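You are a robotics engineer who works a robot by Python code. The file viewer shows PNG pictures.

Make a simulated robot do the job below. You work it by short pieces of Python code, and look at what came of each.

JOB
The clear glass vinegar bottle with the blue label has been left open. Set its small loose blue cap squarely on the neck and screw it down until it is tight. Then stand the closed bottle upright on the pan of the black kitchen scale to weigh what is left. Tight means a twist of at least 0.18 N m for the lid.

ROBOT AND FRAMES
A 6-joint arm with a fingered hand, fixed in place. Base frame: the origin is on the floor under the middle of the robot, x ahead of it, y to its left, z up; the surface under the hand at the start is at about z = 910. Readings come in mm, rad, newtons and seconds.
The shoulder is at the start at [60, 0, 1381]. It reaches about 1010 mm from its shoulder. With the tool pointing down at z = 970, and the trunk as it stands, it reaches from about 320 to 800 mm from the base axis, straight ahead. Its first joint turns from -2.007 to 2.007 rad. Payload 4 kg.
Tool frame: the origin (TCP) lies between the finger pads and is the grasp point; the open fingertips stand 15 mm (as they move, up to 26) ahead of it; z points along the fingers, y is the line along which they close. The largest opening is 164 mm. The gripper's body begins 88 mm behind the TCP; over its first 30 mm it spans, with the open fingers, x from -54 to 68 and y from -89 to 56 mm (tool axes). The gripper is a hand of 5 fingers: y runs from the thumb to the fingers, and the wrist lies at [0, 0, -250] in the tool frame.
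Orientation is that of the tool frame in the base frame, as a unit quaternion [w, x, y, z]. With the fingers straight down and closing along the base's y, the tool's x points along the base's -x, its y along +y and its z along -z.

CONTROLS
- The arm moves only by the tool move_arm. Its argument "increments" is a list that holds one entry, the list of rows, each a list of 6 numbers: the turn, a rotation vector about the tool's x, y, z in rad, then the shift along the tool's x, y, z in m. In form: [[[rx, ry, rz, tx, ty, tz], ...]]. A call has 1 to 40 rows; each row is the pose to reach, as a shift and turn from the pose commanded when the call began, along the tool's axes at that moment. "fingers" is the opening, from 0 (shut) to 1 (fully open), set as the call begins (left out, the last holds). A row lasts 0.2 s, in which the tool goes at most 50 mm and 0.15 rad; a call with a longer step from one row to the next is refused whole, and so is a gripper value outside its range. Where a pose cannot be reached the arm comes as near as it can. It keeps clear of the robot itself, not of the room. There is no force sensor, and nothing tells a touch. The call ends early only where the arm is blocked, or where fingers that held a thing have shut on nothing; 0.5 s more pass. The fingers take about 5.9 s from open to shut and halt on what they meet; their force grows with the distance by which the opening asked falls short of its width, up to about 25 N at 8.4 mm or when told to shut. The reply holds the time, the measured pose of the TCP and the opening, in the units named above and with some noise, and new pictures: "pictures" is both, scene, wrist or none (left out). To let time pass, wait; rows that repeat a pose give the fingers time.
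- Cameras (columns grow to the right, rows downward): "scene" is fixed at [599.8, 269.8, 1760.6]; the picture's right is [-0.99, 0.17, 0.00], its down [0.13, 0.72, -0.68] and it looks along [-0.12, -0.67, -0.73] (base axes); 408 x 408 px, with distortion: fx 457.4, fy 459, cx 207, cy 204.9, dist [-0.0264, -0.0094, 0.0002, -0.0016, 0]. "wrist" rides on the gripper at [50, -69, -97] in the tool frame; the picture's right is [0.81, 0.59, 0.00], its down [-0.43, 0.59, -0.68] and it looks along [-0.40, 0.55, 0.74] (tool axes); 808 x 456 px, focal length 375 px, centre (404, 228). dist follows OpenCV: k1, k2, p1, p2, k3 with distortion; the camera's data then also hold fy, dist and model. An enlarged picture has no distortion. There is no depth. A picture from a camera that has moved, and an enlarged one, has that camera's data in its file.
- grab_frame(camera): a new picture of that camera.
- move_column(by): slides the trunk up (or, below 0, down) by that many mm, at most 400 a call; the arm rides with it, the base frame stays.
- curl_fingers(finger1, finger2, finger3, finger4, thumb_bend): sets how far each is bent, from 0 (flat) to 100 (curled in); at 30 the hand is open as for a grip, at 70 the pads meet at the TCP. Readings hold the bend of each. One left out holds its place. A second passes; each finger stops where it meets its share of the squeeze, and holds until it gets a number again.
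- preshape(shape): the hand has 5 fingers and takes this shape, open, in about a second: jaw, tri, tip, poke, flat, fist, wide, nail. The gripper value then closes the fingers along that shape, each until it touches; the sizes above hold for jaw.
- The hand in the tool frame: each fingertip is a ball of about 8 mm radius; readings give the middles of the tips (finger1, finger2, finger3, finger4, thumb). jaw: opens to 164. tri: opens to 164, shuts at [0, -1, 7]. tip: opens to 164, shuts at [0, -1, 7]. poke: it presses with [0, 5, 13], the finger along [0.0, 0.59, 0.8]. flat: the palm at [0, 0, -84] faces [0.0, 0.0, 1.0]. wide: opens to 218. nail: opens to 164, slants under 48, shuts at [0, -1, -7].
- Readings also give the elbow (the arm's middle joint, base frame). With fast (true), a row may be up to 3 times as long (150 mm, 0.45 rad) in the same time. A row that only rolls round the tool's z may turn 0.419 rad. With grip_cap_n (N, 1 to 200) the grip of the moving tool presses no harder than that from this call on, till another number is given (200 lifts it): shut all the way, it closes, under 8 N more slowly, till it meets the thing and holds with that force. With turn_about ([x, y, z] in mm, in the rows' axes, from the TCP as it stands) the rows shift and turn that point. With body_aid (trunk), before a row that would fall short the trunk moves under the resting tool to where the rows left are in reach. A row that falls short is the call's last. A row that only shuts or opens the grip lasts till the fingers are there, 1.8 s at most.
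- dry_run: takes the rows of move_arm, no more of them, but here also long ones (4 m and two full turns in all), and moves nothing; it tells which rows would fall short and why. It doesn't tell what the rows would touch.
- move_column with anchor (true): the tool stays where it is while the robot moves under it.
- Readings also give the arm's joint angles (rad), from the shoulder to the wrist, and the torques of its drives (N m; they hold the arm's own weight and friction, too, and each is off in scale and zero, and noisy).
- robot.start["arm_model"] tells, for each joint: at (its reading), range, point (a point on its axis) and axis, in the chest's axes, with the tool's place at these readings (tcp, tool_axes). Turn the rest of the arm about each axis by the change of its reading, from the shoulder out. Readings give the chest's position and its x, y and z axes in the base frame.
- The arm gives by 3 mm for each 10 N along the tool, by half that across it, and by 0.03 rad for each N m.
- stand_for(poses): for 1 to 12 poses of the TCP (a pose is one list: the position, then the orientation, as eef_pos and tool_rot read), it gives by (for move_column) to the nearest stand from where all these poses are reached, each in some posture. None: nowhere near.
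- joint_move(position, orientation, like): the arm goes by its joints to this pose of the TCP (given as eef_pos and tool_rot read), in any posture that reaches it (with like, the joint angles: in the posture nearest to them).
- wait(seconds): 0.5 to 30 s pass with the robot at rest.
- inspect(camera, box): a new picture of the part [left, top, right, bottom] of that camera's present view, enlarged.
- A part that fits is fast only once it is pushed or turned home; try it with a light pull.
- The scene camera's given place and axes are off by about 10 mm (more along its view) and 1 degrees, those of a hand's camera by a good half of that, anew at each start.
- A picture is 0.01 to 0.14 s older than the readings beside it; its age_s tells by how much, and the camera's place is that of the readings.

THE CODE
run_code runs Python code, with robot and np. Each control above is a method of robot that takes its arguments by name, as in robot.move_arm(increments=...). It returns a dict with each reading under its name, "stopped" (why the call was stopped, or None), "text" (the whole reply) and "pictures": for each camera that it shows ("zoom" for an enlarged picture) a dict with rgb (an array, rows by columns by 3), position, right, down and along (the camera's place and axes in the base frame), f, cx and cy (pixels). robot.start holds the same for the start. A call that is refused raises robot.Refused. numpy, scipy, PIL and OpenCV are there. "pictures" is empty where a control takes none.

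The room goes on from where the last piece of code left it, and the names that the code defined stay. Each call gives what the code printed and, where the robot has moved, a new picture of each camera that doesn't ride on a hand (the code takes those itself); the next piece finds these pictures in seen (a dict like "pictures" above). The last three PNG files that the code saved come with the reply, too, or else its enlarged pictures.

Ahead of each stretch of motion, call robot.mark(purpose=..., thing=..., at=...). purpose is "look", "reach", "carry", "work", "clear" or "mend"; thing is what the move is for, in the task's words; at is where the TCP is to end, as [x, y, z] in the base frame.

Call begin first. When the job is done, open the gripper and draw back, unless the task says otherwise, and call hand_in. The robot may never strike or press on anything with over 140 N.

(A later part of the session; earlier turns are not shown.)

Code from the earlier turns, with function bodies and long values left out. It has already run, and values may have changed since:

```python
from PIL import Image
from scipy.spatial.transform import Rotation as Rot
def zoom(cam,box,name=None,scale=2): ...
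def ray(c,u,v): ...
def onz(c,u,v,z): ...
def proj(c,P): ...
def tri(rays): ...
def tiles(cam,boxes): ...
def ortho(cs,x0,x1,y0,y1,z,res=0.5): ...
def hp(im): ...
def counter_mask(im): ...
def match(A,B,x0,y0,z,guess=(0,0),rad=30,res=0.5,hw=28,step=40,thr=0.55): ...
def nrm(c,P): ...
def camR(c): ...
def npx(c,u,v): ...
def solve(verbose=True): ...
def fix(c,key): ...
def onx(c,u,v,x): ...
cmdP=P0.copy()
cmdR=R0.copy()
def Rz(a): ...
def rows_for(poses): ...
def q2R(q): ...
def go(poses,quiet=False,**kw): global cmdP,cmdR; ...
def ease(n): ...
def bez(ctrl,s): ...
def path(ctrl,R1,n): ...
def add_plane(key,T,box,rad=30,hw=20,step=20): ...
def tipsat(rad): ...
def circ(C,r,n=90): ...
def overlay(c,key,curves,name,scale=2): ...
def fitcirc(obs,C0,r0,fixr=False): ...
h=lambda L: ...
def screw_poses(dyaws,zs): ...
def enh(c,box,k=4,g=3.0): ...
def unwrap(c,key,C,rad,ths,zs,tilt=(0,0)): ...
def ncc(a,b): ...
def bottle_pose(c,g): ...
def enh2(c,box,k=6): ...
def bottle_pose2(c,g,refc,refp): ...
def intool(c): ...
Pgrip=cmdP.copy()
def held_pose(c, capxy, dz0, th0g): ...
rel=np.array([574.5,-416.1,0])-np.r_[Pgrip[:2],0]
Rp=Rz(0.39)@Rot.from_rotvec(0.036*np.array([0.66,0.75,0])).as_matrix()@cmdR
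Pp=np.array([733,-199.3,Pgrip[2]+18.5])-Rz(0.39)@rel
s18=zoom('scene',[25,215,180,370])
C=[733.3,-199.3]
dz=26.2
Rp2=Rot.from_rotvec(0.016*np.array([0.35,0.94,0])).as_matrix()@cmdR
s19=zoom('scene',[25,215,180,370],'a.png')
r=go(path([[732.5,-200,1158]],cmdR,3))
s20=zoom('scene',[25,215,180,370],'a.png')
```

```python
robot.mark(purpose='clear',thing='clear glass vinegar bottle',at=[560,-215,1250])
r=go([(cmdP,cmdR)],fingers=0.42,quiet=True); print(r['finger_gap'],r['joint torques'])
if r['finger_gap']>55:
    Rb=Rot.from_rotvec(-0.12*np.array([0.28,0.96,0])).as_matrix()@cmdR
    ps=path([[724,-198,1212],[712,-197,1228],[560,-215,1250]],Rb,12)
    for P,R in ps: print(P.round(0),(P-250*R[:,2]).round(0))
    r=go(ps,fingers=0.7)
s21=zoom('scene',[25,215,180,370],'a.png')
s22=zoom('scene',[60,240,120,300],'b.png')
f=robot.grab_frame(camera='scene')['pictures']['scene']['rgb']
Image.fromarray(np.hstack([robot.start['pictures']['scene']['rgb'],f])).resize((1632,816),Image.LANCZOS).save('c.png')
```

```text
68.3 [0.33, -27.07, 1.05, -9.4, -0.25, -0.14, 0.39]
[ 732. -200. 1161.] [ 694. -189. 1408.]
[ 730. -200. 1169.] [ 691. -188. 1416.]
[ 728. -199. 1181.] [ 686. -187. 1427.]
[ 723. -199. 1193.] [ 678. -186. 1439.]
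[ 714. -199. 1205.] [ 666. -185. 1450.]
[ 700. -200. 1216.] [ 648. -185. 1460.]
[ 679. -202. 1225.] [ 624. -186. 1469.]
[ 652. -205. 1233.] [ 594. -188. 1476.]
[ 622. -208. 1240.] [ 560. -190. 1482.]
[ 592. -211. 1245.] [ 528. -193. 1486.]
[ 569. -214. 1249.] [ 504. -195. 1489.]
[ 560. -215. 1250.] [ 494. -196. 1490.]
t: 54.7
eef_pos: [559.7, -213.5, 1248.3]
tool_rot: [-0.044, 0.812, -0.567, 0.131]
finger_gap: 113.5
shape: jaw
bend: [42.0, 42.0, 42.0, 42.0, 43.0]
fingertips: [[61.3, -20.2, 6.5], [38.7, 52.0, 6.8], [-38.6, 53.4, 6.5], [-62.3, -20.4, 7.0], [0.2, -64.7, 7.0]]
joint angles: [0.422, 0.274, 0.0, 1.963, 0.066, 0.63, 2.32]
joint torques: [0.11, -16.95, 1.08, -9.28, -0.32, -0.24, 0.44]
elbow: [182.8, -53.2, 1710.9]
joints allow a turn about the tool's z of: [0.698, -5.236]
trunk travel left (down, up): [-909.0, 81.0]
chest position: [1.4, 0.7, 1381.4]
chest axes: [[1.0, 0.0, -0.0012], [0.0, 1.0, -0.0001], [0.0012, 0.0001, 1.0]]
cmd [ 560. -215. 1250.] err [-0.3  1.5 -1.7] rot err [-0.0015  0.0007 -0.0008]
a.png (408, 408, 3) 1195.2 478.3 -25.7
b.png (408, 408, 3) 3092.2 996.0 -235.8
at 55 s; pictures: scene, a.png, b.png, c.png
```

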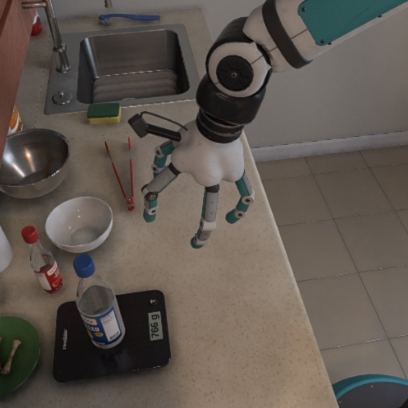

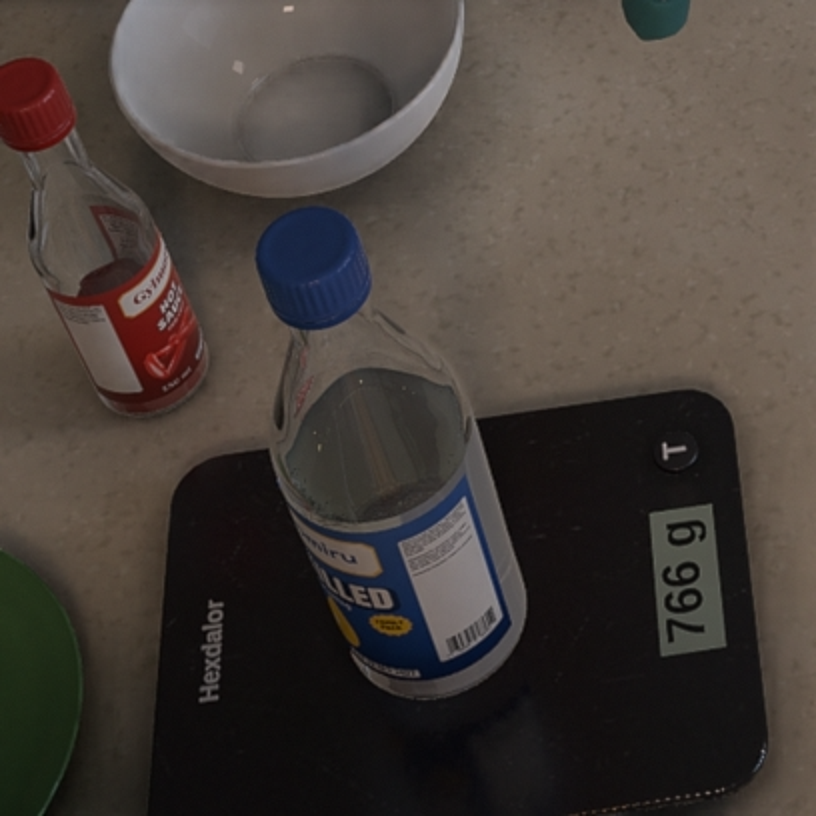

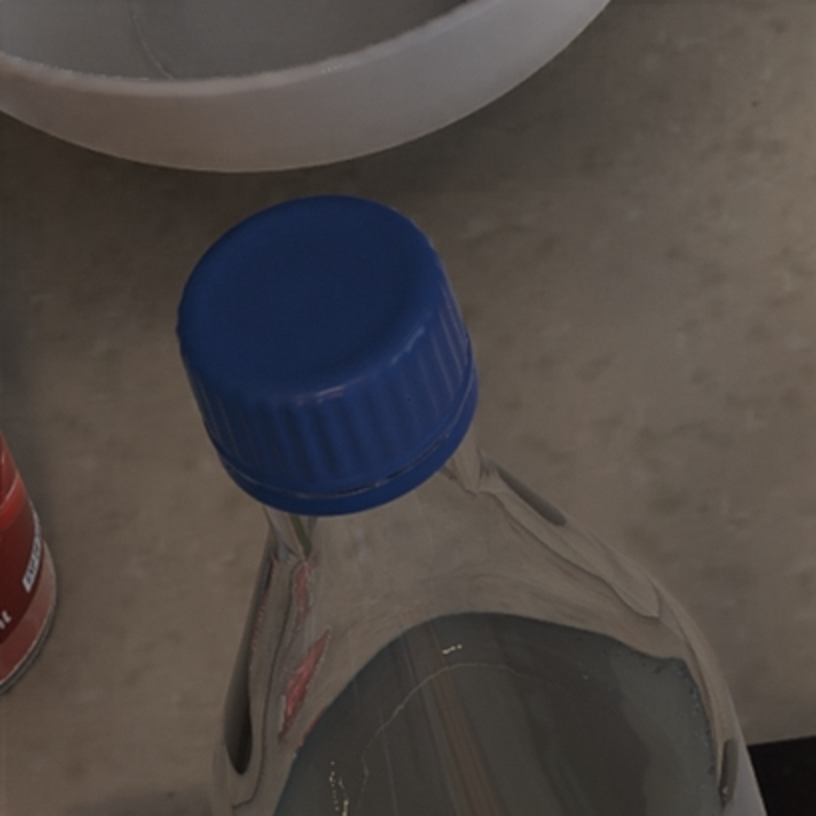

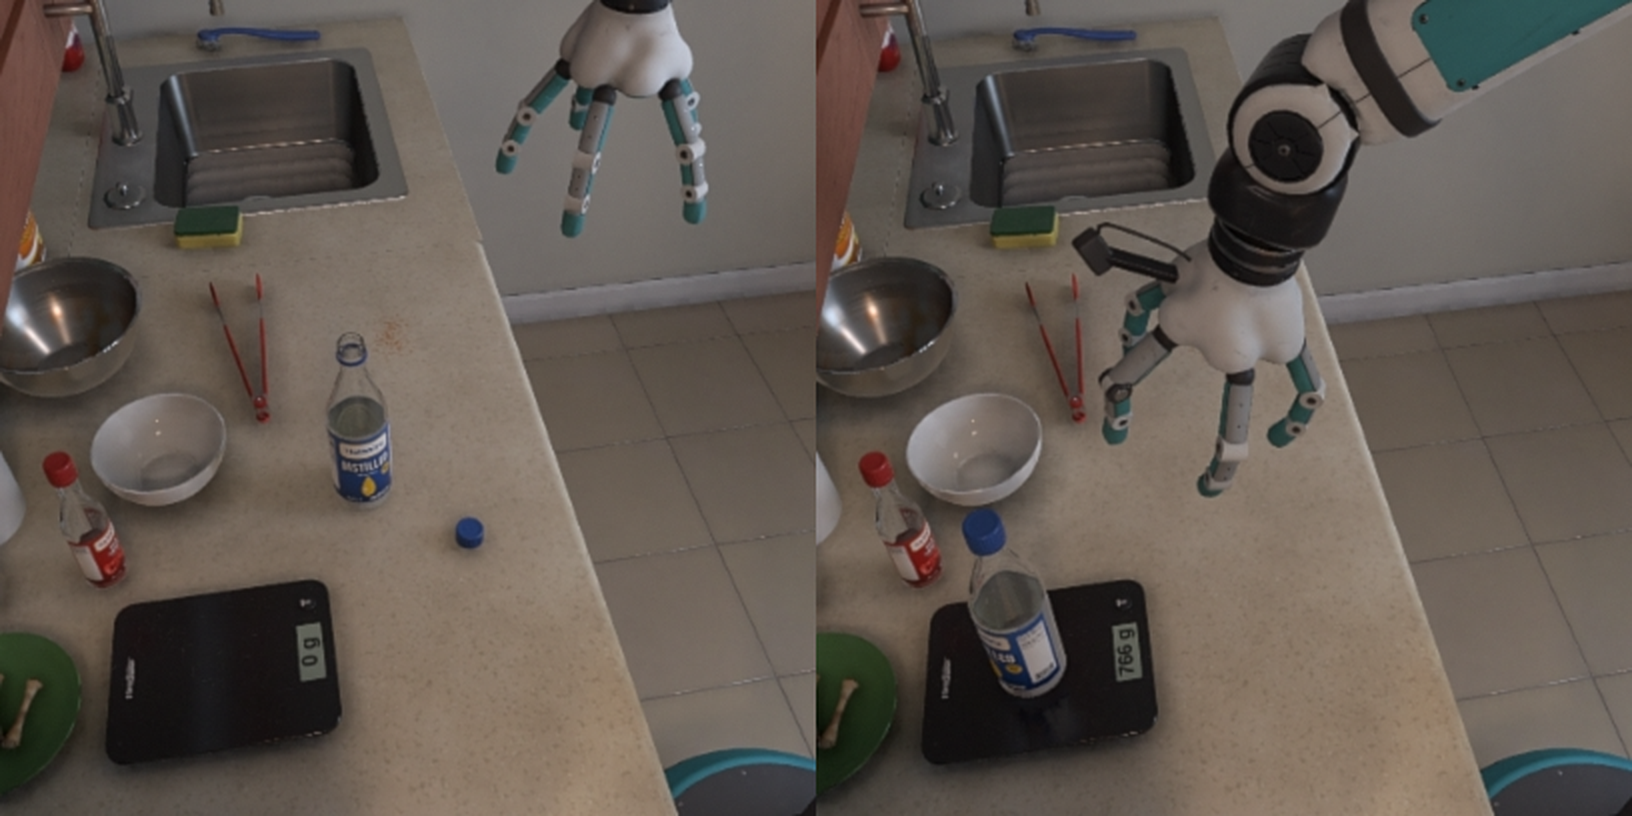

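Request:
hand_in()

```text
Handed in.
```

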